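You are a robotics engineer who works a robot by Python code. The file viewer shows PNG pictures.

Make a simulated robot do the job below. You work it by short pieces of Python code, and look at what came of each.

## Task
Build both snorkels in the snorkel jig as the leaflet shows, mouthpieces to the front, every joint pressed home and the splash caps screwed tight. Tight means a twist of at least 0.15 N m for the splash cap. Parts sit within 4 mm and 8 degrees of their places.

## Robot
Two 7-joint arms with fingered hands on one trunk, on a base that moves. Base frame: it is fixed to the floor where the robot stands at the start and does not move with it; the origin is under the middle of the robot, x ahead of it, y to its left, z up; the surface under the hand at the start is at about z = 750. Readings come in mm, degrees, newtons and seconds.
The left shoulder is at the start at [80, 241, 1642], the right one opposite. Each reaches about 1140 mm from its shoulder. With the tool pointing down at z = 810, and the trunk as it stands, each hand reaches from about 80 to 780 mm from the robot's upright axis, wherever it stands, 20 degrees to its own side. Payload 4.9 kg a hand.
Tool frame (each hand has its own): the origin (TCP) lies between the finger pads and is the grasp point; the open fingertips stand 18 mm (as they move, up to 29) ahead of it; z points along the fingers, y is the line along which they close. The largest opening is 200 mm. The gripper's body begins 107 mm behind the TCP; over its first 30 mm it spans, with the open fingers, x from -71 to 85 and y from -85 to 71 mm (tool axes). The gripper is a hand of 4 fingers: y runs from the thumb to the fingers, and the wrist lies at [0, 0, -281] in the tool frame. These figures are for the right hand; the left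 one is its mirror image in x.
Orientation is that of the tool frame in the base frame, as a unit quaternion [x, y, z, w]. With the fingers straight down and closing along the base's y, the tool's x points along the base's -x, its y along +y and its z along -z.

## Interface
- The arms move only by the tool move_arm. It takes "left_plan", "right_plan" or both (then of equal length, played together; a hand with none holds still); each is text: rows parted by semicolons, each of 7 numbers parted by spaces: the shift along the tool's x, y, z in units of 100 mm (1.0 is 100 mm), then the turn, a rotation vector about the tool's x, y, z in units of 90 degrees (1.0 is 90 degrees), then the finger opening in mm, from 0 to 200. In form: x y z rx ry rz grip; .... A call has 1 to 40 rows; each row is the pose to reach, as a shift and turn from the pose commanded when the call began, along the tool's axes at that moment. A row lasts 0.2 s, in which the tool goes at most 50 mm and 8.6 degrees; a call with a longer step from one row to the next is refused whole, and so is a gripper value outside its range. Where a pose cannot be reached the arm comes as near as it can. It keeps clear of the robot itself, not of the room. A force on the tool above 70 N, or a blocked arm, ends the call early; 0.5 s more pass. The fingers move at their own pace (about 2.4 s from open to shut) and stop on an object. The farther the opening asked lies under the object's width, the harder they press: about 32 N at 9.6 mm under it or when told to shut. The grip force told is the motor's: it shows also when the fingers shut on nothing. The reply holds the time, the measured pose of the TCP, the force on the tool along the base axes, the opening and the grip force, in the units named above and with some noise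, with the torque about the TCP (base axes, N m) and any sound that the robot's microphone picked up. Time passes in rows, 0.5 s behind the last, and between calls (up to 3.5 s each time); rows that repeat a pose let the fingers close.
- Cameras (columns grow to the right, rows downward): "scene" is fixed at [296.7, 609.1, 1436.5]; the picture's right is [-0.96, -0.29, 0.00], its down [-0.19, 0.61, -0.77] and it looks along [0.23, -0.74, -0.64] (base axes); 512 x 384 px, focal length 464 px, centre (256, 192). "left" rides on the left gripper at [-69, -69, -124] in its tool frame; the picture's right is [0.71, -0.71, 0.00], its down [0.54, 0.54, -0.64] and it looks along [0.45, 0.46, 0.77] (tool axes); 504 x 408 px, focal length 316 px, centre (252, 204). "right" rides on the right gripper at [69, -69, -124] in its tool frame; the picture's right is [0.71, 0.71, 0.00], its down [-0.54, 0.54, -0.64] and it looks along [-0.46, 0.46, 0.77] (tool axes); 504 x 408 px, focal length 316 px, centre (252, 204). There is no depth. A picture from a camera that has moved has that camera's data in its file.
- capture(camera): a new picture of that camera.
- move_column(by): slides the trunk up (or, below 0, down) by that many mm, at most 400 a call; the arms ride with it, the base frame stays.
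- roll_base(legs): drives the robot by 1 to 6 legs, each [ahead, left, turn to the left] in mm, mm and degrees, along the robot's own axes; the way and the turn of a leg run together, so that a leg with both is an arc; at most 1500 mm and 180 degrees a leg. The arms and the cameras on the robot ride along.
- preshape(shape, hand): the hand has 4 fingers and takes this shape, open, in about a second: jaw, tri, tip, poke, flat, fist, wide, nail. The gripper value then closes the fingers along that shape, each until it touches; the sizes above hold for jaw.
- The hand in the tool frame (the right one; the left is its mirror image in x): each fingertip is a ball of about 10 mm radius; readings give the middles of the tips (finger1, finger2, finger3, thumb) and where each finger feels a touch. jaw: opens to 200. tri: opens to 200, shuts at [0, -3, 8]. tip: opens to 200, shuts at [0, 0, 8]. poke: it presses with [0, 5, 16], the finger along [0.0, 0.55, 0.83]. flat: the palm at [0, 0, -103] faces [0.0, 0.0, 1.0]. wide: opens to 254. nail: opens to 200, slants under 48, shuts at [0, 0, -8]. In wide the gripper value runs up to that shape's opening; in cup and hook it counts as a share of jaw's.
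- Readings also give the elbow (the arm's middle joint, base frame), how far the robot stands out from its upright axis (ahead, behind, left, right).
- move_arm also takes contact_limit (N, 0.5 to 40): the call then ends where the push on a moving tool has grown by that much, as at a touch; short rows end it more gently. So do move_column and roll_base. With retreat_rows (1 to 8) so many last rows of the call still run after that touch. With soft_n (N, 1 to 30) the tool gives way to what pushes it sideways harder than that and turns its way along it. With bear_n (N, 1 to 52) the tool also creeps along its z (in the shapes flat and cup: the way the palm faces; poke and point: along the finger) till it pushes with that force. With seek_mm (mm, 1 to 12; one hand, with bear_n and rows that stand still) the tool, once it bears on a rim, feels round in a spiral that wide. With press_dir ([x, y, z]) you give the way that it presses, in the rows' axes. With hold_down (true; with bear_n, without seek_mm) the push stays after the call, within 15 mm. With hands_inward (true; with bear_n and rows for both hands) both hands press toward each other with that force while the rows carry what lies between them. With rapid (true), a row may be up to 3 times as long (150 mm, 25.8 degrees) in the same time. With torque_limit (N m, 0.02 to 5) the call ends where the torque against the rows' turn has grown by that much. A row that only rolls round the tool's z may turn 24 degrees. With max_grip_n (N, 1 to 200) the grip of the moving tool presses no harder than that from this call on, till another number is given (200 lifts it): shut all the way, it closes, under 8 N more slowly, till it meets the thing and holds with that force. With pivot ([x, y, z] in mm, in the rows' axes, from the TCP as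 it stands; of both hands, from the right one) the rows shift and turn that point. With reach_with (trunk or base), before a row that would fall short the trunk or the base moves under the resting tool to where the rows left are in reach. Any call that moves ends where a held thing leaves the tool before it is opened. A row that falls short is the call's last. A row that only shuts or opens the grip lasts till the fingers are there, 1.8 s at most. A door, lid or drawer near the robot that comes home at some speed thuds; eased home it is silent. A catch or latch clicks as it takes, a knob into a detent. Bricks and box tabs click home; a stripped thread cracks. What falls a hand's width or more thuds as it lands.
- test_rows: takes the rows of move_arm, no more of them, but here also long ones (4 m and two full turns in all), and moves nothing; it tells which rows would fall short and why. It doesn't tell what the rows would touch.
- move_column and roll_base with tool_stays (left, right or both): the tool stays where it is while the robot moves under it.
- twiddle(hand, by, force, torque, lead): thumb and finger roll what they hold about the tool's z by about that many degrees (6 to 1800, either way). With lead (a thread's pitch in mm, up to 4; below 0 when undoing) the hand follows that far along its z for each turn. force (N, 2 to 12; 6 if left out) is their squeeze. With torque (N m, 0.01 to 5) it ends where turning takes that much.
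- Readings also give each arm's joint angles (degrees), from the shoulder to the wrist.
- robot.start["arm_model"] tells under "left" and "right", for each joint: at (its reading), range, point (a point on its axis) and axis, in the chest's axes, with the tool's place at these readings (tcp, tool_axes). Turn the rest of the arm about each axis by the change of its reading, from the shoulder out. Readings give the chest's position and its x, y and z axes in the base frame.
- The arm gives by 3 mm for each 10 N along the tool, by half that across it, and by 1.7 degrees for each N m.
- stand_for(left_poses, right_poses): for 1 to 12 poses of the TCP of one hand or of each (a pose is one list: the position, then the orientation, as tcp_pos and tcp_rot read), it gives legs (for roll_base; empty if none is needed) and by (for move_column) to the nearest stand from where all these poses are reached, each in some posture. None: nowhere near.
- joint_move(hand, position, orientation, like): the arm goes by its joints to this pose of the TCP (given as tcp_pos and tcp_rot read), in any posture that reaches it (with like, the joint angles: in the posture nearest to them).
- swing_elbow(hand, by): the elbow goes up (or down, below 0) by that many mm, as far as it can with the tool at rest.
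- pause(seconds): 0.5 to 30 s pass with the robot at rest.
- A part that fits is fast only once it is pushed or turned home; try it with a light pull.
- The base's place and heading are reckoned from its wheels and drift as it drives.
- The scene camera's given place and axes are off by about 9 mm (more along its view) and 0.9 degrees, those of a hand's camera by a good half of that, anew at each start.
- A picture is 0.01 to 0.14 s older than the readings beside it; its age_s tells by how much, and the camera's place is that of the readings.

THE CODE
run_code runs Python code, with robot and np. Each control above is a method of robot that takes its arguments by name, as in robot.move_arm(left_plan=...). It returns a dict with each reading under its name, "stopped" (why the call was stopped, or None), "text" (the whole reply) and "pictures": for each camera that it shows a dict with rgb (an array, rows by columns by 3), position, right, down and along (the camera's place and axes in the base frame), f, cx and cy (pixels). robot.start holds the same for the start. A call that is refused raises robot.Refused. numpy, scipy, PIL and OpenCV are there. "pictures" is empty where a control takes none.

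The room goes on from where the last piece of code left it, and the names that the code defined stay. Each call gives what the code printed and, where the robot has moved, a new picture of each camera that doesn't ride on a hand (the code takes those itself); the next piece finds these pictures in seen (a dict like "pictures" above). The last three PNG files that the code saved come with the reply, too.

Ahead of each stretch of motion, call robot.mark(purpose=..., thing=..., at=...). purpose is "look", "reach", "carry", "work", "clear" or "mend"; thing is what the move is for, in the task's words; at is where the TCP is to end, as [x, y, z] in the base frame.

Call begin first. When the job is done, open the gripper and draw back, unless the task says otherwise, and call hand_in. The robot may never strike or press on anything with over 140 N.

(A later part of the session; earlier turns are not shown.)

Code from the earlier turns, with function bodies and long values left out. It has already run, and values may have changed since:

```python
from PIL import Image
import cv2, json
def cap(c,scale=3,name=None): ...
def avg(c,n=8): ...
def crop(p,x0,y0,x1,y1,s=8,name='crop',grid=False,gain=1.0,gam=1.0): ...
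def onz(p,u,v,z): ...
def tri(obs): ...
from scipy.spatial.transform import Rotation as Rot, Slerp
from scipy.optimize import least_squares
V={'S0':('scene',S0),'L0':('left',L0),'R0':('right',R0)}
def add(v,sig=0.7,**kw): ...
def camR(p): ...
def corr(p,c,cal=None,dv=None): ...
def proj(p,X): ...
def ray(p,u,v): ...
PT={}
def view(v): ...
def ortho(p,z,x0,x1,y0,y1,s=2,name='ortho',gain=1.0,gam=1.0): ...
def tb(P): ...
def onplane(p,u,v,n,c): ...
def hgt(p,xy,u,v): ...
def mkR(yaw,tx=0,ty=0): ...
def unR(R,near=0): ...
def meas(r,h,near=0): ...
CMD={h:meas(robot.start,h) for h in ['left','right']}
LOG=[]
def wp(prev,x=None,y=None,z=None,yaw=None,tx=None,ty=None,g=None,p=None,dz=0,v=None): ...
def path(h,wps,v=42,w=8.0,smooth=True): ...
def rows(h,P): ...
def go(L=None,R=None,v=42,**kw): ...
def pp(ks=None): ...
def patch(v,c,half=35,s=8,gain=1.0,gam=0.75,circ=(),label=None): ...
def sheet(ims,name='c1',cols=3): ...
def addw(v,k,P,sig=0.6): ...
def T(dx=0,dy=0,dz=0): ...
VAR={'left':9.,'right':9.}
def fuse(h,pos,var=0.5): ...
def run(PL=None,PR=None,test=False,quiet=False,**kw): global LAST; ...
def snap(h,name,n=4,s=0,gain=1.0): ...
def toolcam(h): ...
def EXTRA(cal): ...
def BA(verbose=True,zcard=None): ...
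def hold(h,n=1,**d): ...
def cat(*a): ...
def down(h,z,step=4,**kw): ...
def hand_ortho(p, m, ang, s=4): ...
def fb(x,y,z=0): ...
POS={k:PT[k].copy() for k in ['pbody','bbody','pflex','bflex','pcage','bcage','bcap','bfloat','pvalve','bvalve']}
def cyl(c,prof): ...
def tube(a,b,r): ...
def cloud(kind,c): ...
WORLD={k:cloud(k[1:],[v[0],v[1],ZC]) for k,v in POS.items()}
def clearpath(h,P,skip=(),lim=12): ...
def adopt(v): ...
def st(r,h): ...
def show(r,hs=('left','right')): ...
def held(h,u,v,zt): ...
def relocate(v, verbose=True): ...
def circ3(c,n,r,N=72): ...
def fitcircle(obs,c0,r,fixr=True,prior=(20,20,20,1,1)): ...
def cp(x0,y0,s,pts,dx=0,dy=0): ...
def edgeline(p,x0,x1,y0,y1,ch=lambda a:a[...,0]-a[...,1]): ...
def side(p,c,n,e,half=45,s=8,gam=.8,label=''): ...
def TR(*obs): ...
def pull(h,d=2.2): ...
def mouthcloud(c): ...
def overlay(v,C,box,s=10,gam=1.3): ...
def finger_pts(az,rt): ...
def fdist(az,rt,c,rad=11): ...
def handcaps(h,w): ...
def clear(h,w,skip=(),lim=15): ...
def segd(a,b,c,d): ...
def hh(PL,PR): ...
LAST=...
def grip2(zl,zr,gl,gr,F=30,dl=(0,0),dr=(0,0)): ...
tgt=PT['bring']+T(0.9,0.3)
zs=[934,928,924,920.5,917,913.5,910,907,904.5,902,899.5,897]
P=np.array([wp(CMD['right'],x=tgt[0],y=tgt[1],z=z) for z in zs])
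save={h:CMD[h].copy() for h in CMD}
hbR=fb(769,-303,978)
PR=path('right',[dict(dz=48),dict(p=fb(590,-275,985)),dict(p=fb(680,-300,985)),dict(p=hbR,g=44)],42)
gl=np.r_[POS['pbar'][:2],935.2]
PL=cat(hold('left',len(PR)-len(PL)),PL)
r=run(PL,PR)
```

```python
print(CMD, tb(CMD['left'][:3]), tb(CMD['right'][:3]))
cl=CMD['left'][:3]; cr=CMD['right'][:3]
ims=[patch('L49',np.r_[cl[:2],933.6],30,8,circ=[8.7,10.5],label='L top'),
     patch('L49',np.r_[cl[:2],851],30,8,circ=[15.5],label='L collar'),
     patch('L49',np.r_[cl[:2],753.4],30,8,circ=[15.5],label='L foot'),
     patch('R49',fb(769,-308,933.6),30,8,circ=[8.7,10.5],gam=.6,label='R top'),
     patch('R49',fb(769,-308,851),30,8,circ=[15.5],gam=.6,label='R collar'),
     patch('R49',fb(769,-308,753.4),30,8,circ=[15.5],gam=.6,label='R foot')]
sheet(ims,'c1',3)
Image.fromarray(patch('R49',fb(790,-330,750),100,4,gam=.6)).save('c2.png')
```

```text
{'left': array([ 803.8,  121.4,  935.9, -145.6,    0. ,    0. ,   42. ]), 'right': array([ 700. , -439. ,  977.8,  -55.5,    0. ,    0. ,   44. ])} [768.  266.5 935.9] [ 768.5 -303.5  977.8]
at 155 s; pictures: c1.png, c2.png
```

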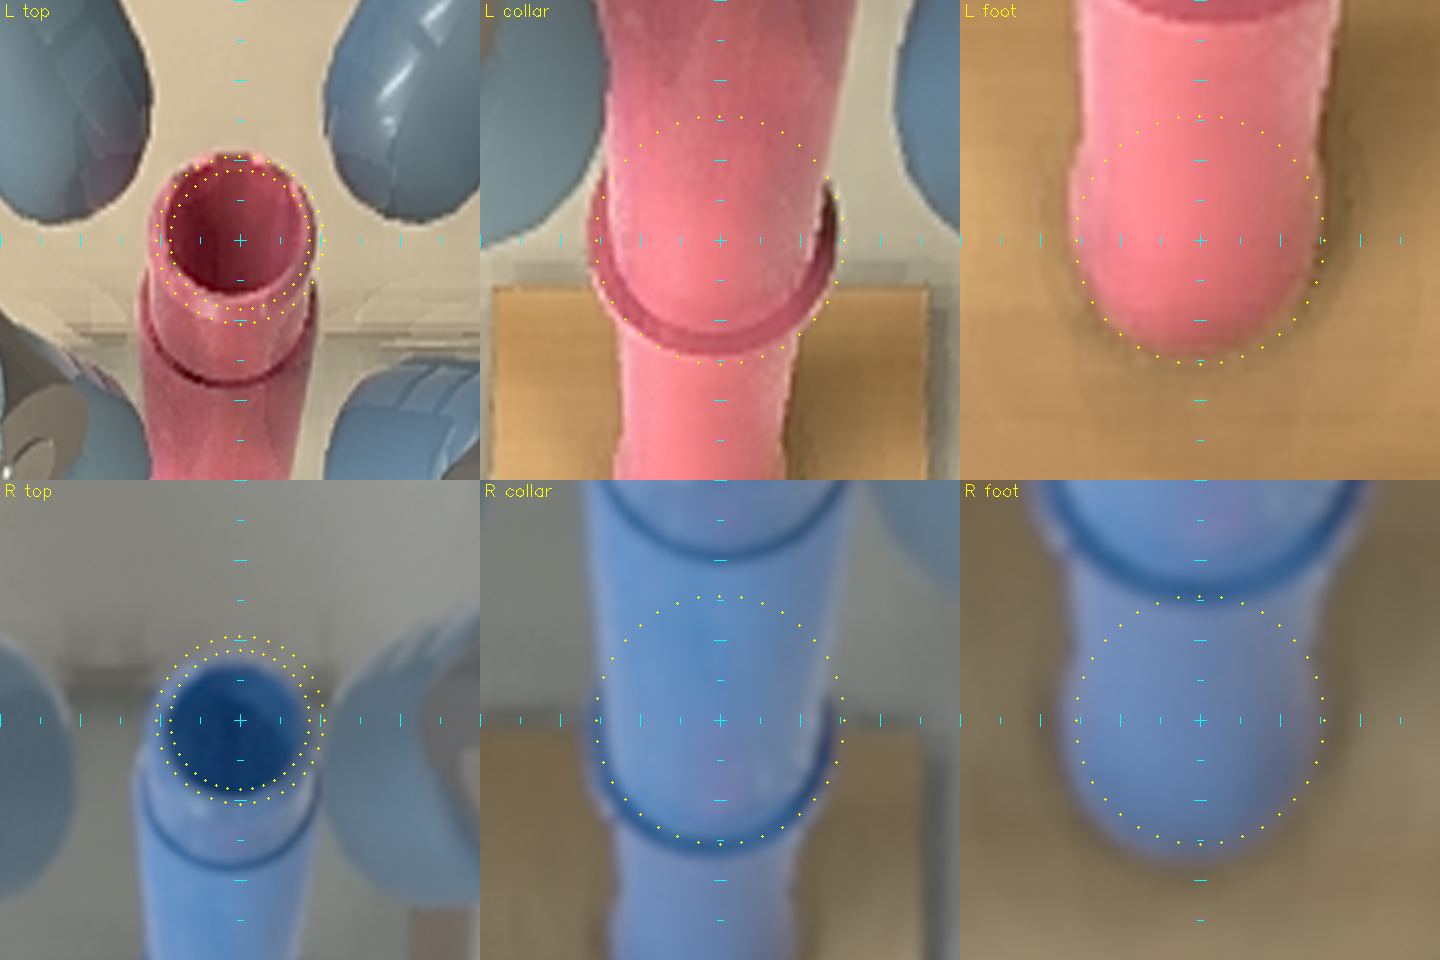

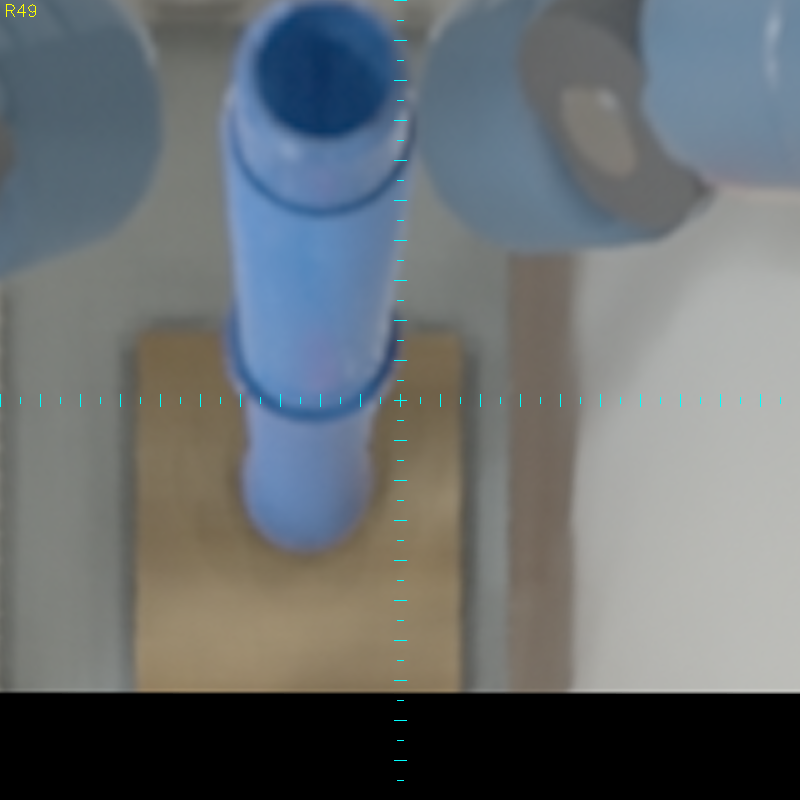

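```python
POS['bbar']=fb(767.6,-307.2,933.6); WORLD['bbar']=cloud('bar',np.r_[POS['bbar'][:2],753.4-1.5])
gr=np.r_[POS['bbar'][:2],935.2]
PR=path('right',[dict(x=gr[0],y=gr[1],z=962),dict(z=gr[2],g=42)],8,smooth=False)
print(clearpath('right',PR),len(PR))
robot.mark(purpose='reach',thing='the blue barrel',at=[float(v) for v in gr])
r=run(PR=PR,contact_limit=6)
snap('right','R50')
cr=CMD['right'][:3]; print(tb(cr))
ims=[patch('R50',np.r_[cr[:2],933.6],30,8,circ=[8.7,10.5],gam=.6,label='R top'),
     patch('R50',np.r_[cr[:2],851],30,8,circ=[15.5],gam=.6,label='R collar'),
     patch('R50',np.r_[cr[:2],753.4],30,8,circ=[15.5],gam=.6,label='R foot')]
sheet(ims,'c1',3)
```

```text
{'wall': 11.5, 'bbar': 7.1} 6
right pose [ 699.1 -442.   935.8  -55.5    0.1    0.1   43.1] err [0.7 0.5 0.6] F [0.3, 0.8, 0.2]  T [-0.02, 0.01, -0.03] grip 0.0 touch None
  | t: 157.4
[ 768.  -306.6  935.3]
at 157 s; pictures: scene, c1.png
```

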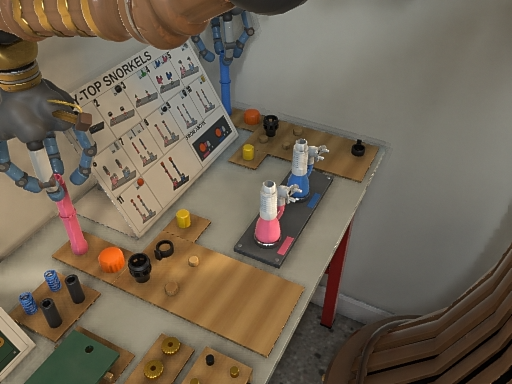

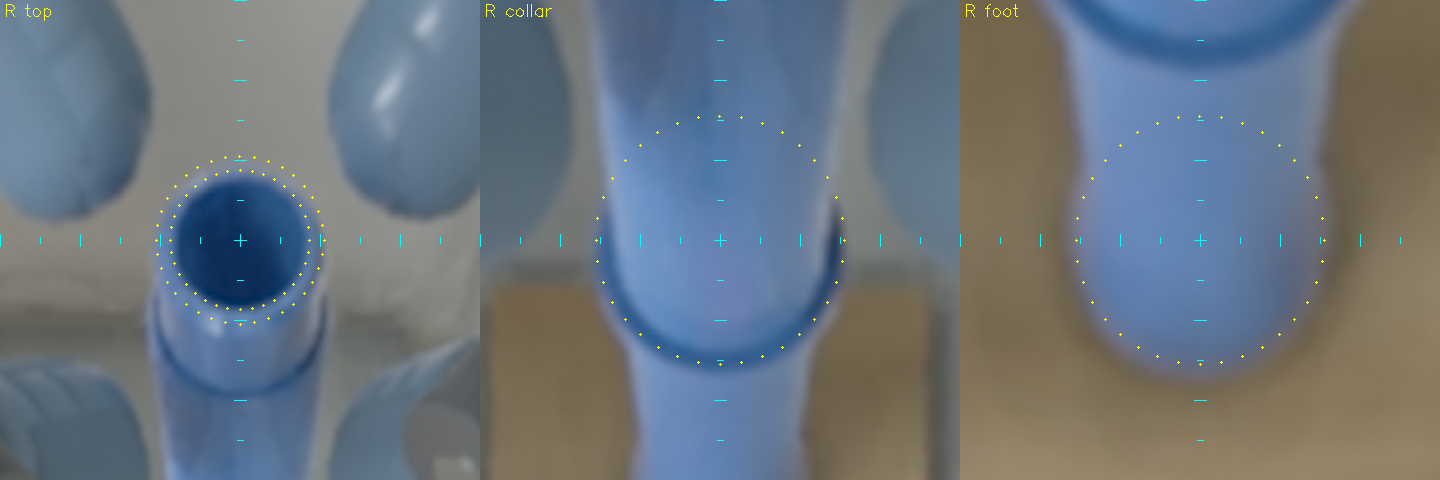

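```python
robot.mark(purpose='reach',thing='the pink and the blue barrel',at=[float(v) for v in gl])
r=grip2(934.8,934.8,10,10,F=30,dl=(1.4,0.7),dr=(-0.7,0))
st(r,'left');st(r,'right')
snap('left','L51');snap('right','R51')
def three(v,h,zs,rs,gam=.7,half=30):
    c=CMD[h][:3]; return [patch(v,np.r_[c[:2],z],half,8,circ=rr,gam=gam,label='%s z%.0f'%(v,z)) for z,rr in zip(zs,rs)]
sheet(three('L51','left',[933.6,851,753.4],[[8.7,10.5],[15.5],[15.5]])+three('R51','right',[933.6,851,753.4],[[8.7,10.5],[15.5],[15.5]],.6),'c1',3)
```

```text
left pose [ 805.3  122.   936.7 -145.6    0.1    0.1   21.6] err [0.1 0.2 1.9] F [-1.6, -0.4, 6.7] [0.08, -0.19, 1.3] T [-0.01, -0.08, 0.03] grip 18.2 touch [[-9.8, -0.5, 9.2], [1.5, 10.8, 6.1], [11.9, 0.0, 9.1], [1.4, -11.1, 9.4]]
right pose [ 698.8 -441.8  935.4  -55.5    0.1    0.1   27.8] err [0.6 0.1 0.6] F [0.9, -0.3, 0.5] [-0.04, -0.02, 0.68] T [-0.01, -0.05, 0.02] grip 5.3 touch [[12.2, -0.2, 10.2], [0.5, 12.5, 8.8], [-11.6, 0.4, 10.1], [0.4, -12.4, 11.5]]
  | t: 159.5
   left tips [[-15.9, -1.0, 5.3], [-1.6, 16.1, 5.9], [17.8, 0.2, 6.3], [-0.3, -17.9, 6.0]] touch [[-9.8, -0.5, 9.2], [1.5, 10.8, 6.1], [11.9, 0.0, 9.1], [1.4, -11.1, 9.4]]
   right tips [[18.6, -0.9, 6.0], [-0.6, 18.4, 6.0], [-18.6, -0.3, 5.8], [-0.2, -20.0, 4.8]] touch [[12.2, -0.2, 10.2], [0.5, 12.5, 8.8], [-11.6, 0.4, 10.1], [0.4, -12.4, 11.5]]
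at 159 s; pictures: scene, c1.png
```

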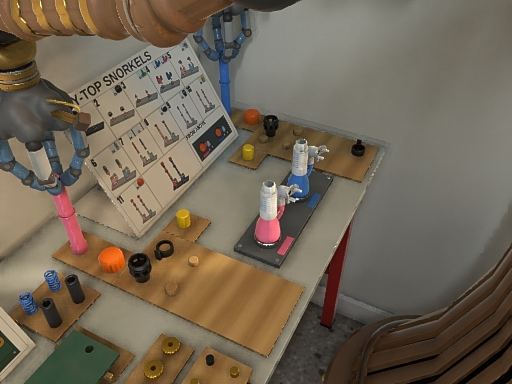

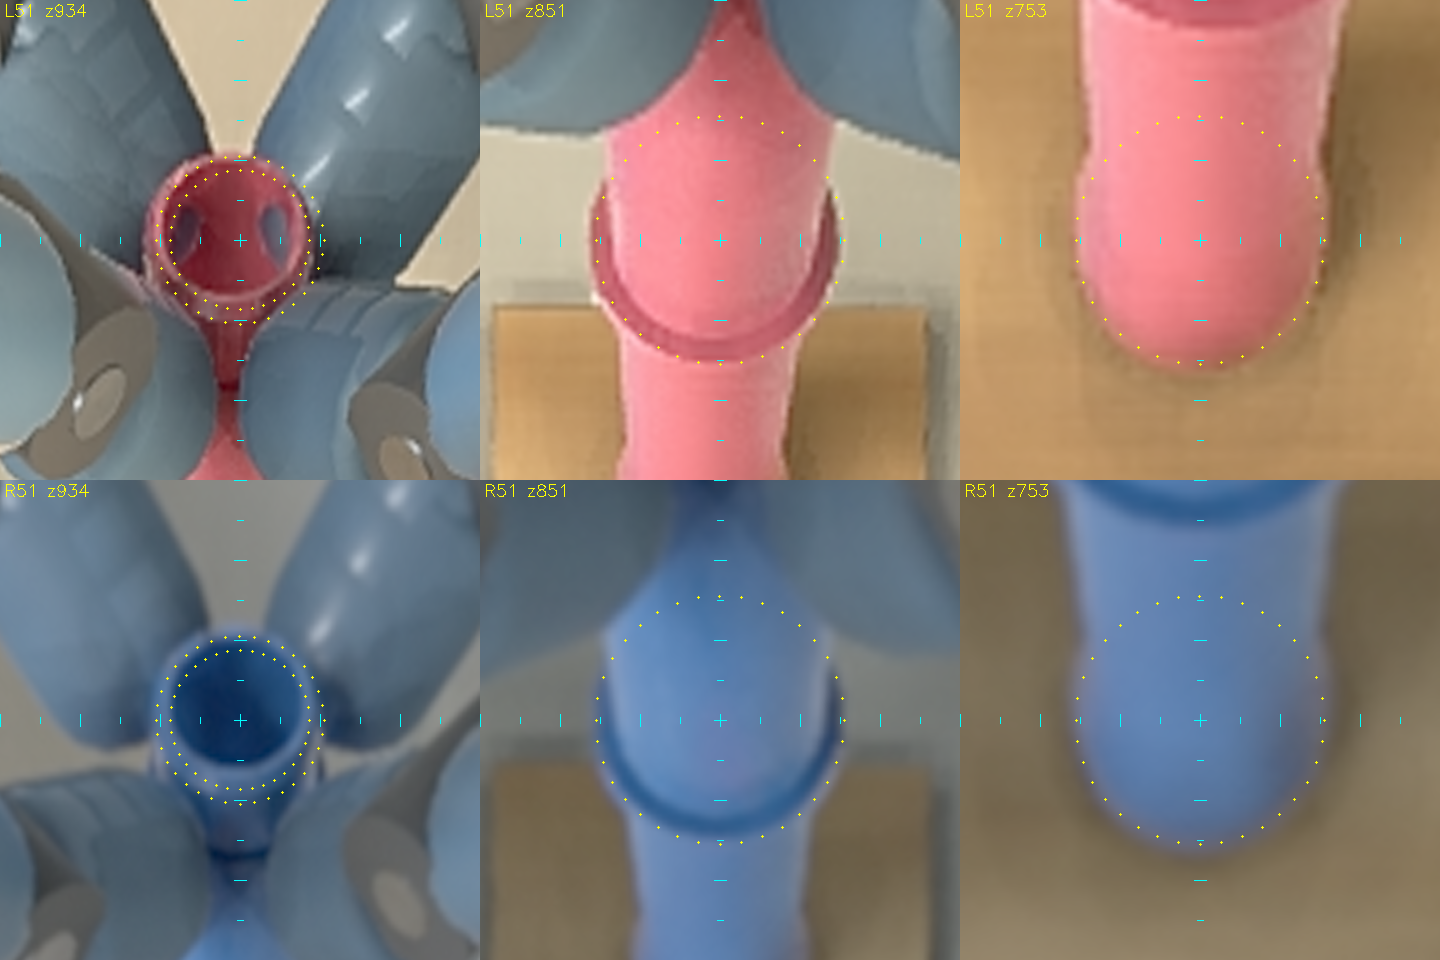

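```python
for h,k,via in [('left','pring',fb(600,235,1090)),('right','bring',fb(600,-280,1090))]:
    P=cat([wp(CMD[h],dz=40)],[wp(CMD[h],p=via)],[wp(CMD[h],p=np.r_[PT[k][:2],z]) for z in [1060,1080,1100,1120,1140,1160]])
    run(**{('PL' if h=='left' else 'PR'):P},test=True)
import json
am=robot.start['arm_model']; print(json.dumps(am['left'] if isinstance(am,dict) else am)[:2500])
```

```text
8 rows: every row is in reach
8 rows: every row is in reach
{"at": [-7.91, 18.57, 1.57, 95.87, -0.56, -114.29, 96.18], "range": [[-107.0, 107.0], [-66.0, 124.0], [-147.0, 147.0], [2.0, 147.0], [-164.0, 164.0], [-115.0, 115.0], [-172.0, 172.0]], "point": [[74.0, 241.9, 110.6], [74.3, 241.8, 0.3], [117.1, 235.9, -126.7], [255.8, 217.7, -409.8], [392.3, 202.5, -392.4], [646.0, 175.1, -275.4], [646.4, 175.0, -345.4]], "axis": [[-0.0034, 0.0005, 1.0], [-0.1375, -0.9905, 0.0], [-0.3187, 0.0443, 0.9468], [-0.1117, -0.9937, 0.0089], [-0.9037, 0.0979, -0.4167], [-0.1076, -0.9942, 0.0], [-0.0058, 0.0006, 1.0]], "slides": [false, false, false, false, false, false, false], "tcp": [647.6, 174.9, -556.1], "tool_axes": [[-1.0, 0.0, -0.0058], [0.0, 1.0, -0.0006], [0.0058, -0.0006, -1.0]]}
at 159 s; pictures: scene
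```

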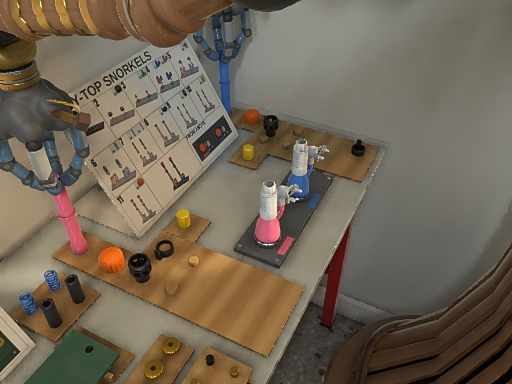

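```python
AM=robot.start['arm_model']
def fk(h,q,chest):
    m=AM[h]; pts=np.array(m['point'],float); ax=np.array(m['axis'],float); tcp=np.array(m['tcp'],float); Rt=np.array(m['tool_axes'],float).T
    for i in range(7):
        R=Rot.from_rotvec(ax[i]/np.linalg.norm(ax[i])*np.radians(q[i]-m['at'][i])); p=pts[i].copy()
        pts[i+1:]=R.apply(pts[i+1:]-p)+p if i<6 else pts[i+1:]
        if i<6: ax[i+1:]=R.apply(ax[i+1:])
        tcp=R.apply(tcp-p)+p; Rt=R.as_matrix()@Rt
    return pts+chest,tcp+chest,Rt
CH=np.array(LAST['chest position'])
for h in CMD:
    pts,tcp,Rt=fk(h,LAST[h+'_joint angles'],CH); print(h,LAST[h+'_joint angles'],tcp,LAST[h+'_tcp_pos'],pts[3],LAST[h+'_elbow'])
def ik(h,w,chest,q0=None,wlim=113):
    m=AM[h]; q0=np.array(LAST[h+'_joint angles'] if q0 is None else q0); lo,hi=np.array(m['range']).T.copy(); lo[5]=-wlim
    Rw=mkR(*w[3:6]).as_matrix(); s=1 if h=='left' else -1
    def f(q):
        pts,tcp,Rt=fk(h,q,chest); return np.r_[tcp-w[:3],200*Rot.from_matrix(Rt@Rw.T).as_rotvec(),0.003*(pts[3][1]-s*240)]
    r=least_squares(f,np.clip(q0,lo+.1,hi-.1),bounds=(lo,hi)); pts,tcp,Rt=fk(h,r.x,chest)
    return r.x,pts[3],np.linalg.norm(r.fun[:6])
for h,k in [('left','pring'),('right','bring')]:
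    for dz in [0,50,100,150]:
        for z in [1070,1100,1130,1160]:
            q,e,err=ik(h,wp(CMD[h],p=np.r_[PT[k][:2],z]),CH+[0,0,dz])
            print(h,dz,z,'pitch %.0f'%q[5],'elbow',np.round(e),'y_t %.0f'%tb(e)[1],'err %.1f'%err)
for h,ks in [('left',['pclip','pcage','pfloat','pcap']),('right',['bclip','bcage','bfloat','bcap'])]:
    for k in ks:
        out=[]
        for dz in [-50,-25,0,25,50,75,100,150]:
            q,e,err=ik(h,wp(CMD[h],p=POS[k]+[0,0,2]),CH+[0,0,dz]); out.append('%d:%.0f(%.0f)'%(dz,err,q[3]))
        print(k,out)
```

```text
left [-6.3, 42.6, -8.6, 36.5, 5.9, -78.7, -44.0] [806.3 122.  943. ] [805.3, 122.0, 936.7] [ 414.4  197.2 1342.7] [407.3, 198.3, 1341.0]
right [14.5, 25.9, 5.8, 64.7, -2.5, -90.3, -54.3] [ 700.  -442.5  942.6] [698.8, -441.8, 935.4] [ 308.5 -304.3 1259.7] [306.4, -302.1, 1261.6]
left 0 1070 pitch -113 elbow [ 228.  316. 1225.] y_t 352 err 0.0
left 0 1100 pitch -113 elbow [ 277.  345. 1252.] y_t 390 err 0.0
left 0 1130 pitch -113 elbow [ 316.  362. 1279.] y_t 414 err 0.0
left 0 1160 pitch -113 elbow [ 349.  372. 1306.] y_t 430 err 0.0
left 50 1070 pitch -110 elbow [ 140.  240. 1248.] y_t 262 err 0.0
left 50 1100 pitch -113 elbow [ 182.  278. 1256.] y_t 307 err 0.0
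left 50 1130 pitch -113 elbow [ 246.  328. 1284.] y_t 367 err 0.0
left 50 1160 pitch -113 elbow [ 291.  352. 1311.] y_t 399 err 0.0
left 100 1070 pitch -103 elbow [ 124.  234. 1296.] y_t 253 err 0.0
left 100 1100 pitch -108 elbow [ 120.  218. 1296.] y_t 237 err 0.0
left 100 1130 pitch -111 elbow [ 144.  240. 1298.] y_t 262 err 0.0
left 100 1160 pitch -113 elbow [ 207.  300. 1316.] y_t 333 err 0.0
left 150 1070 pitch -96 elbow [ 124.  240. 1346.] y_t 259 err 0.0
left 150 1100 pitch -101 elbow [ 126.  240. 1346.] y_t 259 err 0.0
left 150 1130 pitch -105 elbow [ 123.  230. 1346.] y_t 248 err 0.0
left 150 1160 pitch -109 elbow [ 137.  240. 1347.] y_t 261 err 0.0
right 0 1070 pitch -113 elbow [  42.  -84. 1225.] y_t -75 err 0.0
right 0 1100 pitch -113 elbow [  59.  -23. 1252.] y_t -11 err 0.0
right 0 1130 pitch -113 elbow [  78.   21. 1279.] y_t 35 err 0.0
right 0 1160 pitch -113 elbow [  97.   55. 1306.] y_t 72 err 0.0
right 50 1070 pitch -110 elbow [  40. -240. 1246.] y_t -229 err 0.0
right 50 1100 pitch -113 elbow [  36. -149. 1256.] y_t -139 err 0.0
right 50 1130 pitch -113 elbow [  47.  -61. 1284.] y_t -51 err 0.0
right 50 1160 pitch -113 elbow [  65.   -7. 1311.] y_t 5 err 0.0
right 100 1070 pitch -103 elbow [  30. -240. 1297.] y_t -231 err 0.0
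right 100 1100 pitch -107 elbow [  35. -240. 1297.] y_t -230 err 0.0
right 100 1130 pitch -112 elbow [  43. -240. 1296.] y_t -228 err 0.0
right 100 1160 pitch -113 elbow [  38. -112. 1316.] y_t -103 err 0.0
right 150 1070 pitch -96 elbow [  26. -240. 1348.] y_t -231 err 0.0
right 150 1100 pitch -100 elbow [  27. -240. 1348.] y_t -231 err 0.0
right 150 1130 pitch -105 elbow [  31. -240. 1347.] y_t -230 err 0.0
right 150 1160 pitch -109 elbow [  37. -240. 1346.] y_t -229 err 0.0
pclip ['-50:0(57)', '-25:0(51)', '0:0(44)', '25:0(34)', '50:1(11)', '75:15(11)', '100:30(11)', '150:63(11)']
pcage ['-50:0(65)', '-25:0(59)', '0:0(54)', '25:0(47)', '50:0(38)', '75:0(23)', '100:10(11)', '150:40(11)']
pfloat ['-50:0(55)', '-25:0(49)', '0:0(42)', '25:0(31)', '50:3(11)', '75:17(11)', '100:31(11)', '150:63(11)']
pcap ['-50:0(40)', '-25:0(30)', '0:3(11)', '25:15(11)', '50:28(11)', '75:42(11)', '100:57(11)', '150:89(11)']
bclip ['-50:0(103)', '-25:0(99)', '0:0(94)', '25:0(89)', '50:0(84)', '75:0(79)', '100:0(73)', '150:0(60)']
bcage ['-50:0(82)', '-25:0(77)', '0:0(73)', '25:0(68)', '50:0(62)', '75:0(56)', '100:0(48)', '150:0(21)']
bfloat ['-50:0(78)', '-25:0(74)', '0:0(69)', '25:0(63)', '50:0(57)', '75:0(50)', '100:0(41)', '150:10(11)']
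bcap ['-50:0(63)', '-25:0(58)', '0:0(51)', '25:0(44)', '50:0(33)', '75:2(11)', '100:16(11)', '150:48(11)']
at 159 s; pictures: none, as the robot has not moved
```

```python
TRUNK=0.
def column(by,**kw):
    global LAST,TRUNK
    z0=LAST['chest position'][2]
    r=robot.move_column(by=by,**kw); LAST=r; TRUNK+=by
    for h in CMD:
        CMD[h][2]+=by; VAR[h]+=1.0
    show(r)
    for h in CMD: fuse(h,np.array(r[h+'_tcp_pos']))
    print('chest',r['chest position'],'TRUNK',TRUNK); LOG.append((r,{h:CMD[h].copy() for h in CMD}))
    return r
r0=robot.capture(camera='right'); print({k:r0.get(k) for k in ['left_grasp_force','right_grasp_force','t']})
del WORLD['pbar'],WORLD['bbar']
robot.mark(purpose='carry',thing='lift both barrels off their pegs',at=[805.,122.,1035.])
r=column(100)
snap('left','L52');snap('right','R52')
zl=CMD['left'][2];zr=CMD['right'][2]
sheet(three('L52','left',[zl-1.8,zl-84.5,zl-182],[[8.7,10.5],[15.5],[15.5]])+three('R52','right',[zr-1.8,zr-84.5,zr-182],[[8.7,10.5],[15.5],[15.5]],.6),'c1',3)
```

```text
{'left_grasp_force': None, 'right_grasp_force': None, 't': None}
left pose [ 805.7  122.4 1033.7 -145.6    0.1    0.1   21.7] err [ 0.4  0.5 -1.1] F [0.5, -0.2, -0.2]  T [0.01, -0.03, 0.01] grip 29.3 touch [[-10.0, -0.5, 7.4], [0.8, 11.9, 7.2], [12.2, 0.1, 8.2], [0.1, -10.6, 7.7]]
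right pose [ 698.6 -440.9 1033.7  -55.5    0.1    0.2   26.6] err [ 0.1  0.8 -1.1] F [0.5, -0.1, -0.1]  T [0.0, 0.0, -0.03] grip 16.6 touch [[10.7, 0.4, 6.2], [-0.4, 10.4, 6.2], [-10.8, -1.5, 6.9], [1.3, -11.1, 7.4]]
  | t: 161.3
chest [9.2, -1.8, 1740.9] TRUNK 100.0
at 161 s; pictures: scene, c1.png
```

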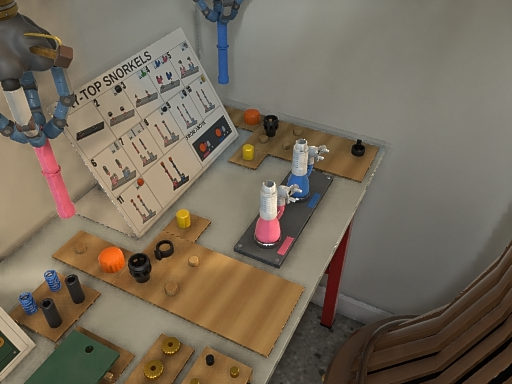

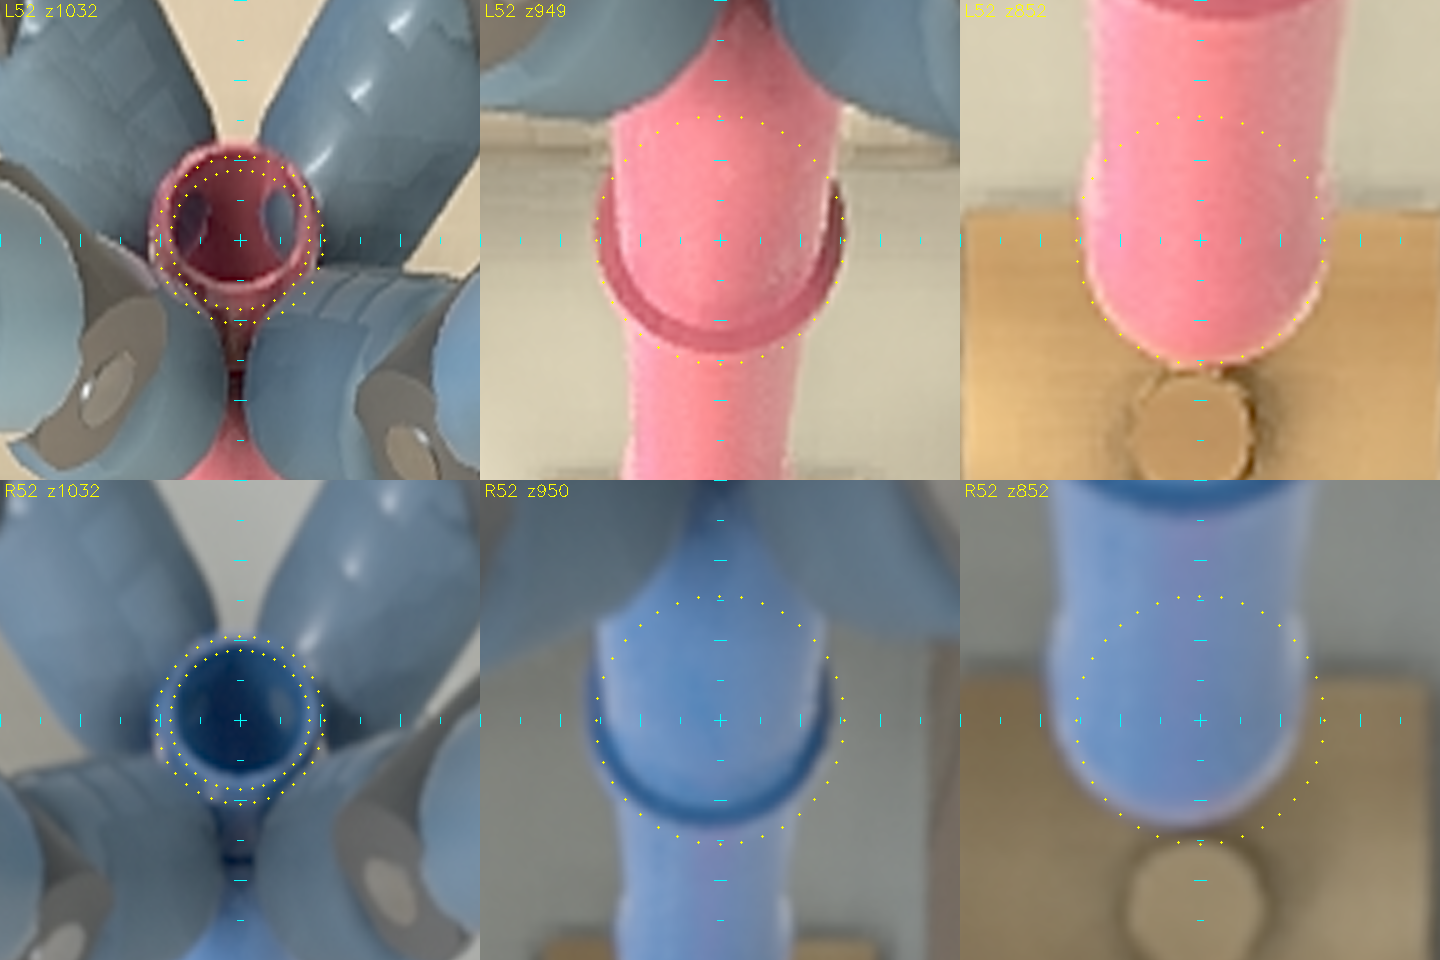

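```python
tL=PT['pring']+T(0,0.7)
PL=path('left',[dict(p=fb(640,255,1075)),dict(p=fb(500,125,1112)),dict(x=tL[0],y=tL[1],z=1104,v=25)],42)
PR=path('right',[dict(p=fb(660,-292,1065)),dict(p=fb(500,-225,1108))],36)
print(len(PL),len(PR),hh(PL,PR),clearpath('left',PL),clearpath('right',PR))
run(PL,PR,test=True)
robot.mark(purpose='carry',thing='pink barrel to the left flex tube',at=[float(tL[0]),float(tL[1]),1104.])
r=run(PL,PR); print(r['left_elbow'],r['right_elbow'],r['left_joint angles'],r['right_joint angles'])
snap('left','L53',s=2);snap('right','R53',s=2)
```

```text
13 11 172.2 {} {}
13 rows: every row is in reach
left pose [ 458.8   -2.2 1105.4 -145.6    0.1    0.1   21.6] err [-0.8  1.3  1.4] F [-0.4, -0.5, -0.7]  T [0.04, 0.01, -0.01] grip 30.2 touch [[-10.1, -0.5, 8.2], [1.3, 11.5, 6.6], [11.9, 1.0, 7.8], [1.3, -11.0, 6.8]]
right pose [ 449.9 -313.2 1109.2  -55.5    0.1    0.1   26.7] err [-0.5 -0.5  1.2] F [-0.9, 0.1, -1.5]  T [0.03, 0.0, 0.01] grip 30.5 touch [[10.9, -0.3, 6.1], [0.1, 10.1, 5.1], [-10.0, -0.7, 6.3], [0.9, -10.9, 6.1]]
  | t: 164.9
[116.7, 217.3, 1297.6] [54.7, -239.0, 1294.9] [-14.8, 0.3, -18.0, 108.3, 0.1, -108.7, -22.6] [9.4, -8.9, 1.3, 118.3, 0.2, -109.4, -45.2]
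at 165 s; pictures: scene, L53.png, R53.png
```

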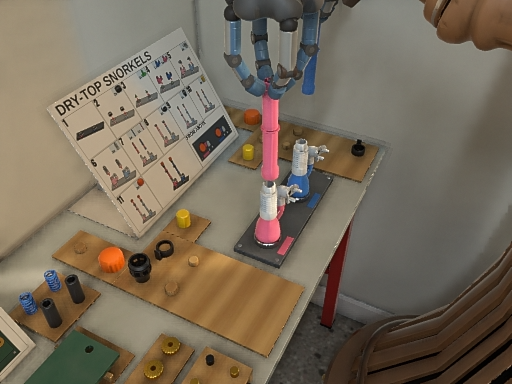

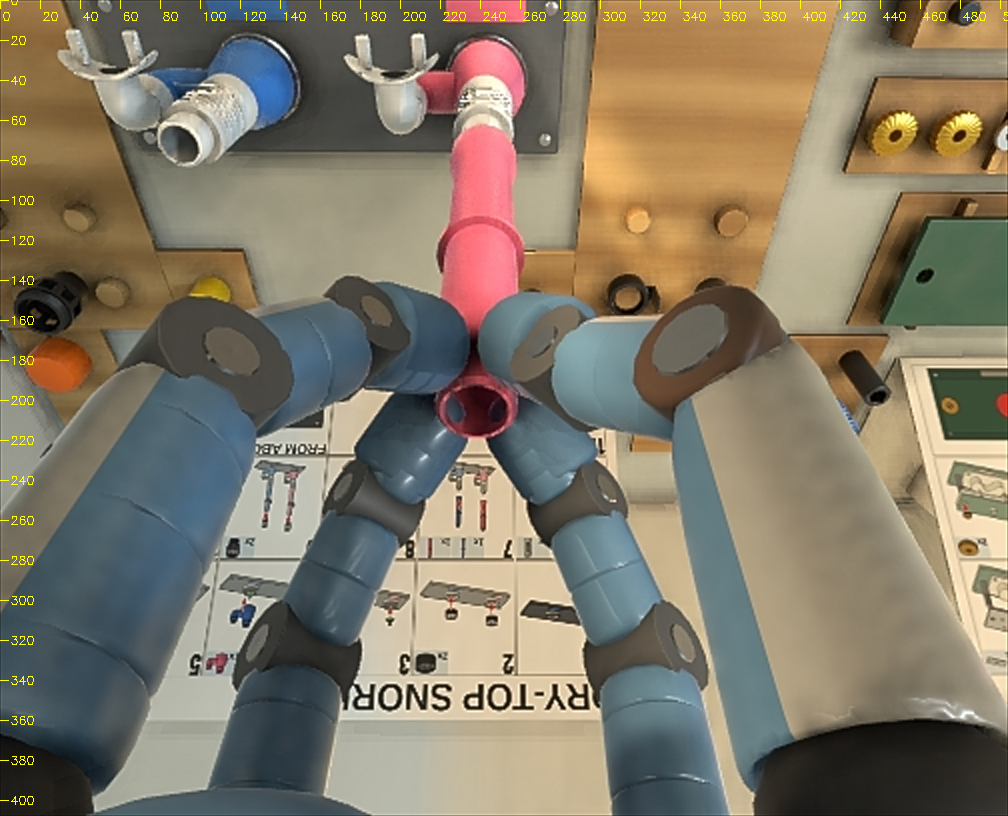

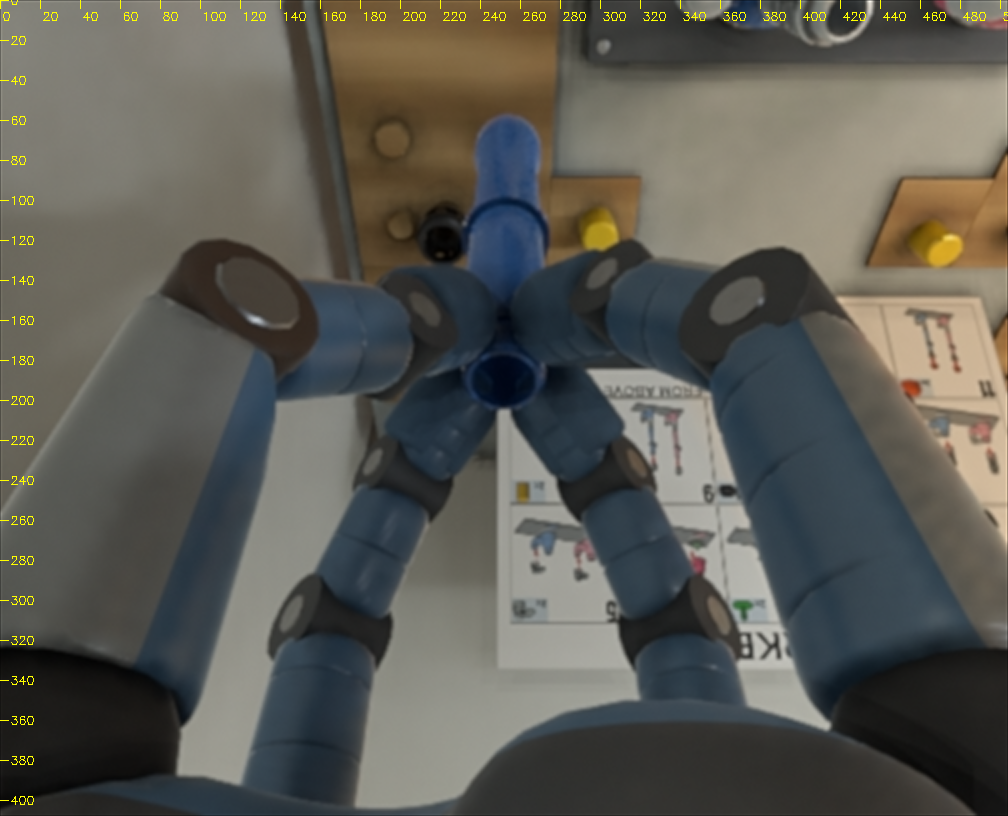

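```python
c=CMD['left'][:3]; print(CMD['left'],tb(c),tb(PT['pring']))
snap('scene','S53',8)
pr=PT['pring']
ims=[patch('L53',np.r_[pr[:2],902.5],30,8,circ=[11],gam=1.1,label='flex top'),
     patch('L53',np.r_[pr[:2],887],30,8,circ=[11,14],gam=1.1,label='flex shoulder'),
     patch('L53',np.r_[pr[:2],c[2]-184.5],30,8,circ=[15.2],gam=1,label='bar bottom'),
     patch('L53',np.r_[PT['bring'][:2],902.5],30,8,circ=[8.7,11],gam=1.1,label='blue flex top'),
     patch('L53',np.r_[pr[:2],772],30,8,circ=[25],gam=1,label='ring')]
sheet(ims,'c1',3)
p=view('S53'); o=crop(V['S53'][1],245,150,295,215,12,'c2',True)
for z in [902.5,887,c[2]-184.5]:
    uv=proj(p,np.r_[pr[:2],z]); cv2.circle(o,(int((uv[0]-245)*12),int((uv[1]-150)*12)),3,(0,255,0),-1)
Image.fromarray(o).save('c2.png')
```

```text
[ 459.    -2.3 1105.4 -145.6    0.     0.    10. ] [ 451.7   81.7 1105.4] [452.5  79.9 772.2]
at 165 s; pictures: c1.png, c2.png
```

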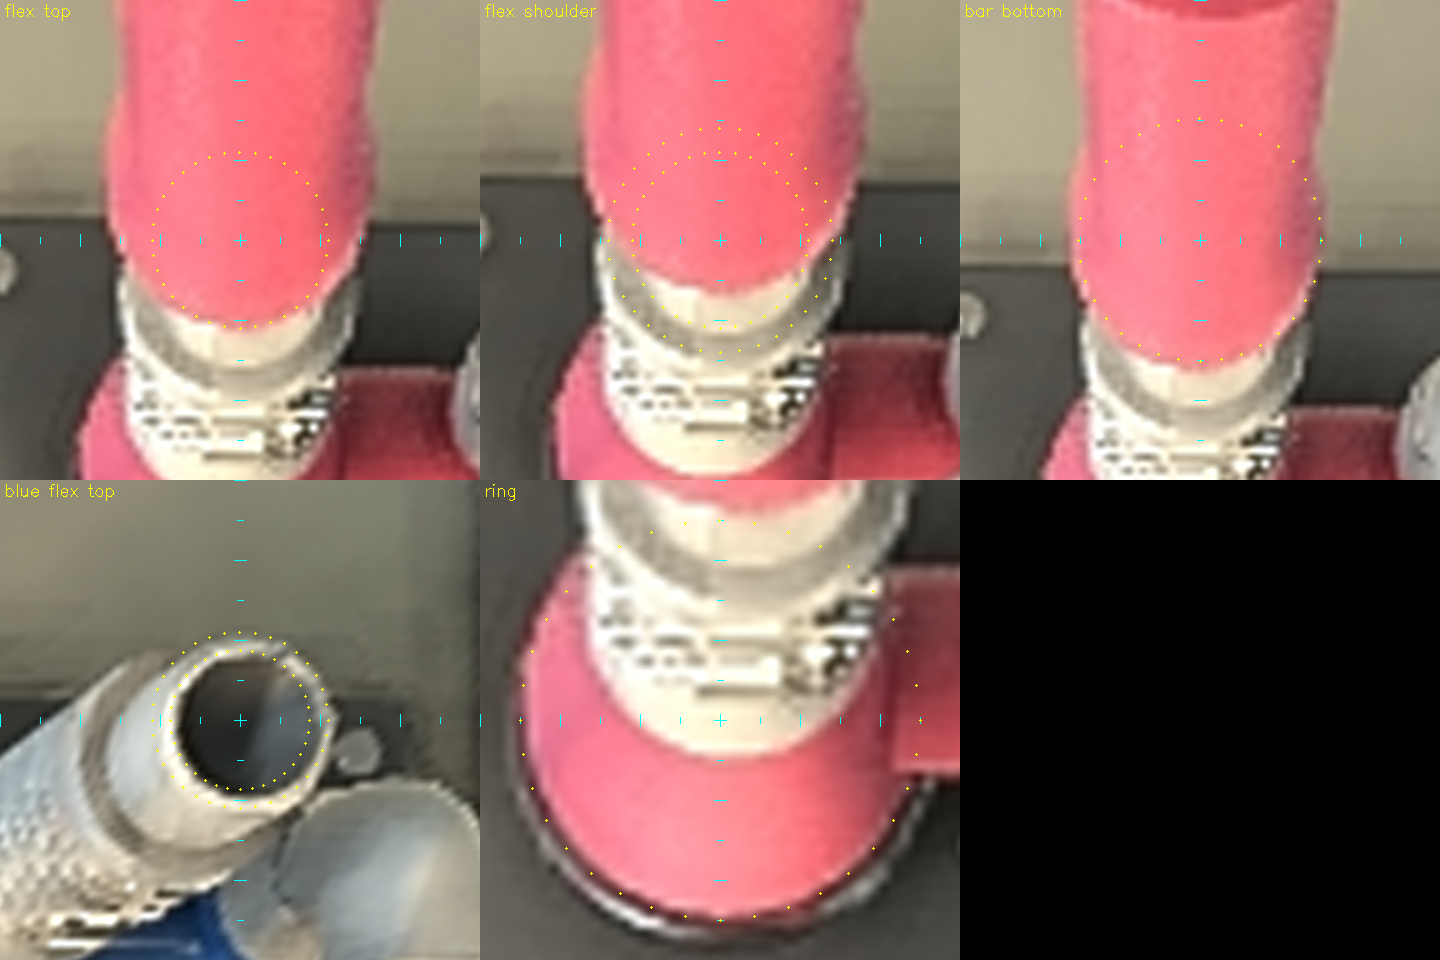

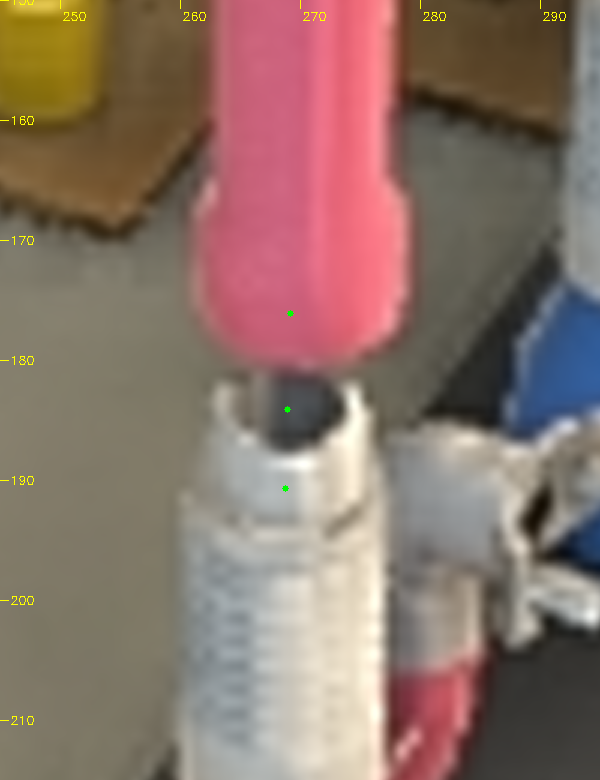

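```python
tgt=CMD['left'][:3]+T(0.45,-1.1)
robot.mark(purpose='work',thing='pink barrel onto the flex tube',at=[float(tgt[0]),float(tgt[1]),1071.])
zs=[1099,1094,1090,1086.5,1083,1079.5,1076,1073,1070.5,1068,1065.5,1063]
P=np.array([wp(CMD['left'],x=tgt[0],y=tgt[1],z=z) for z in zs])
r=run(PL=P,contact_limit=12); print(r['stopped'],CMD['left'])
snap('left','L54',s=2)
```

```text
left pose [ 459.6   -4.5 1071.3 -145.6    0.1    0.1   21.6] err [ 0.3 -1.   8.3] F [-1.2, 0.3, 0.0]  T [0.01, -0.04, 0.01] grip 30.5 touch [[-10.6, -0.1, 7.6], [0.0, 10.6, 7.0], [12.0, 0.7, 8.3], [2.0, -11.6, 6.7]]
  | t: 168.0 | heard: snap | stopped in row 12 (left hand): the force on the tool changed by as much as was asked; the commanded pose now lies on the row's line, as far along as the tool got
stopped in row 12 (left hand): the force on the tool changed by as much as was asked; the commanded pose now lies on the row's line, as far along as the tool got [ 459.6   -4.5 1071.3 -145.6    0.     0.    10. ]
at 168 s; pictures: scene, L54.png
```

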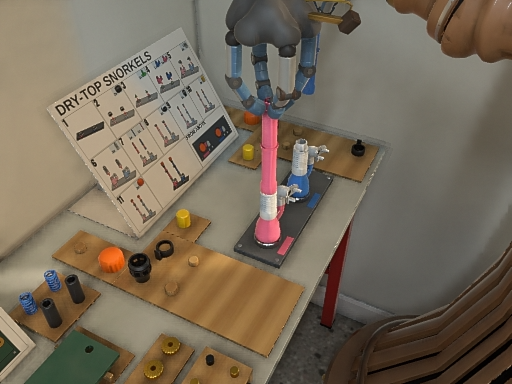

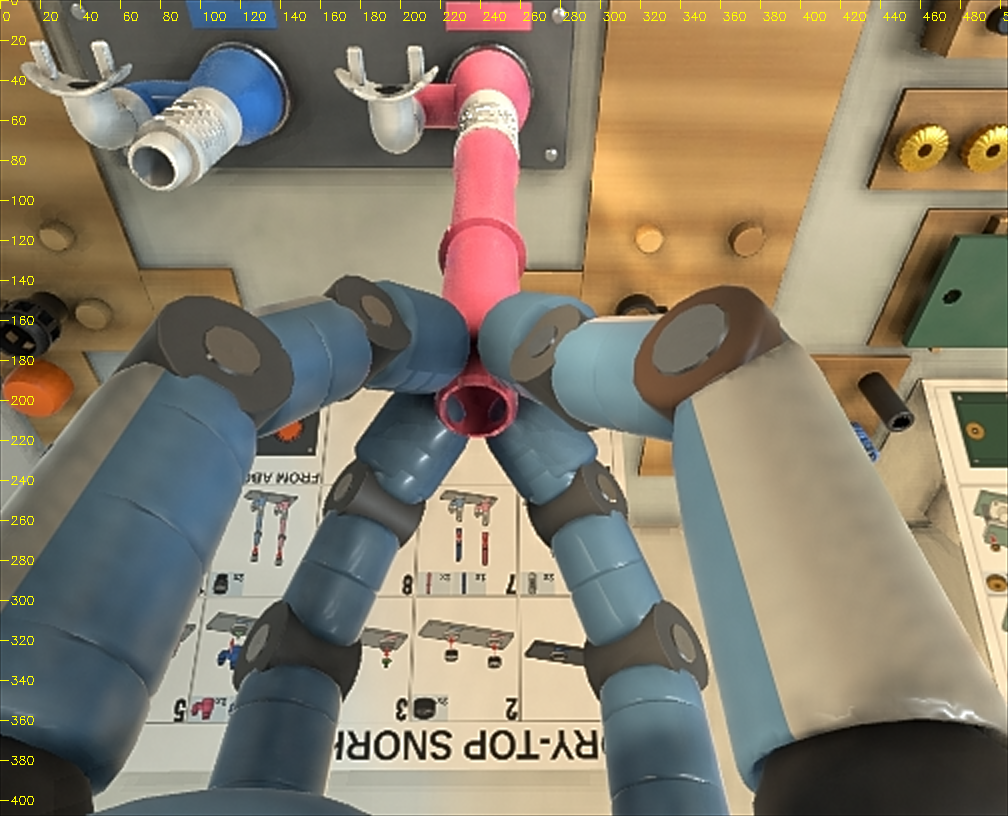

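```python
robot.mark(purpose='work',thing='light pull on the pink barrel',at=[459.6,-4.5,1073.5])
r=pull('left',2.2); print(CMD['left'])
snap('right','R54')
zr=CMD['right'][2]
sheet(three('R54','right',[zr-2.5,zr-85.2,zr-182.6],[[8.7,10.5],[15.5],[15.2]],.6),'c1',3)
```

```text
left pose [ 459.5   -4.3 1071.4 -145.6    0.1    0.1   21.6] err [-0.1  0.8 -1. ] F [-1.1, 0.5, -3.5] [-1.67, 0.35, -3.47] T [0.04, 0.0, 0.01] grip 29.6 touch [[-10.0, 0.6, 6.4], [1.7, 10.6, 6.6], [12.2, 0.1, 7.7], [0.8, -10.7, 7.2]]
  | t: 168.7
[ 459.6   -4.9 1072.4 -145.6    0.     0.    10. ]
at 169 s; pictures: scene, c1.png
```

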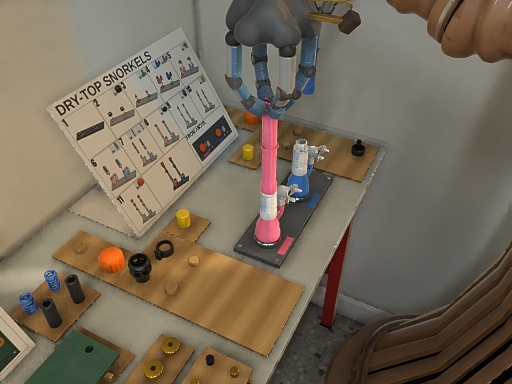

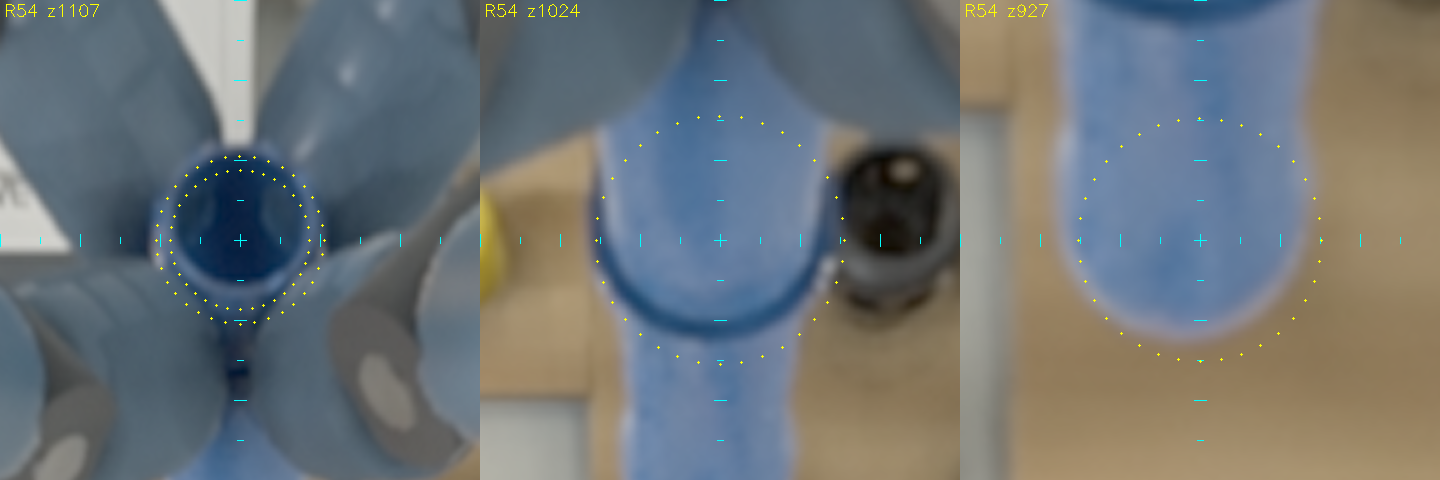

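```python
WORLD['pbar']=cloud('bar',np.r_[PT['pring'][:2],885.0])
robot.mark(purpose='clear',thing='pink barrel',at=[459.6,-4.5,1071.3])
r=run(PL=cat(hold('left',1,z=1071.3),hold('left',2,z=1071.3,g=44)),quiet=True); print(r['left_gripper_width'],r['left_force'])
d=T(-1.5,-2.0); txr=np.degrees(d[1]/186); tyr=np.degrees(-d[0]/186)
tR=PT['bring']+T(0,-0.2)
PL=path('left',[dict(dz=44),dict(p=fb(530,150,1100)),dict(p=fb(615,195,912),g=56)],42)
PR=cat(hold('right',3),path('right',[dict(x=tR[0],y=tR[1],z=1105,tx=txr,ty=tyr)],26))
print(len(PL),len(PR),hh(PL,PR),clearpath('left',PL),clearpath('right',PR))
run(PL,PR,test=True)
robot.mark(purpose='carry',thing='blue barrel to the right flex tube; left hand on to the clip',at=[float(tR[0]),float(tR[1]),1105.])
r=run(PL,PR); print(r['left_elbow'],r['right_elbow'])
snap('left','L55',s=2);snap('right','R55',s=2)
```

```text
45.1 [0.4, -0.5, -0.8]
11 12 171.5 {'pbar': 7.9} {}
12 rows: every row is in reach
left pose [ 639.7   80.3  912.9 -145.6    0.1    0.1   55.8] err [-0.6  1.2  0.9] F [-0.1, 0.4, -0.4]  T [0.0, 0.02, -0.02] grip 0.2 touch None
right pose [ 431.1 -149.5 1103.6  -55.5   -0.5    0.7   26.7] err [-0.3  2.  -1.4] F [-0.6, -0.3, 0.2]  T [0.06, 0.0, 0.0] grip 29.8 touch [[10.9, -0.2, 4.6], [-0.9, 10.2, 4.5], [-10.8, -0.6, 5.7], [0.8, -11.1, 6.4]]
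  | t: 173.3
[266.5, 202.6, 1335.3] [34.1, -231.0, 1292.8]
at 173 s; pictures: scene, L55.png, R55.png
```

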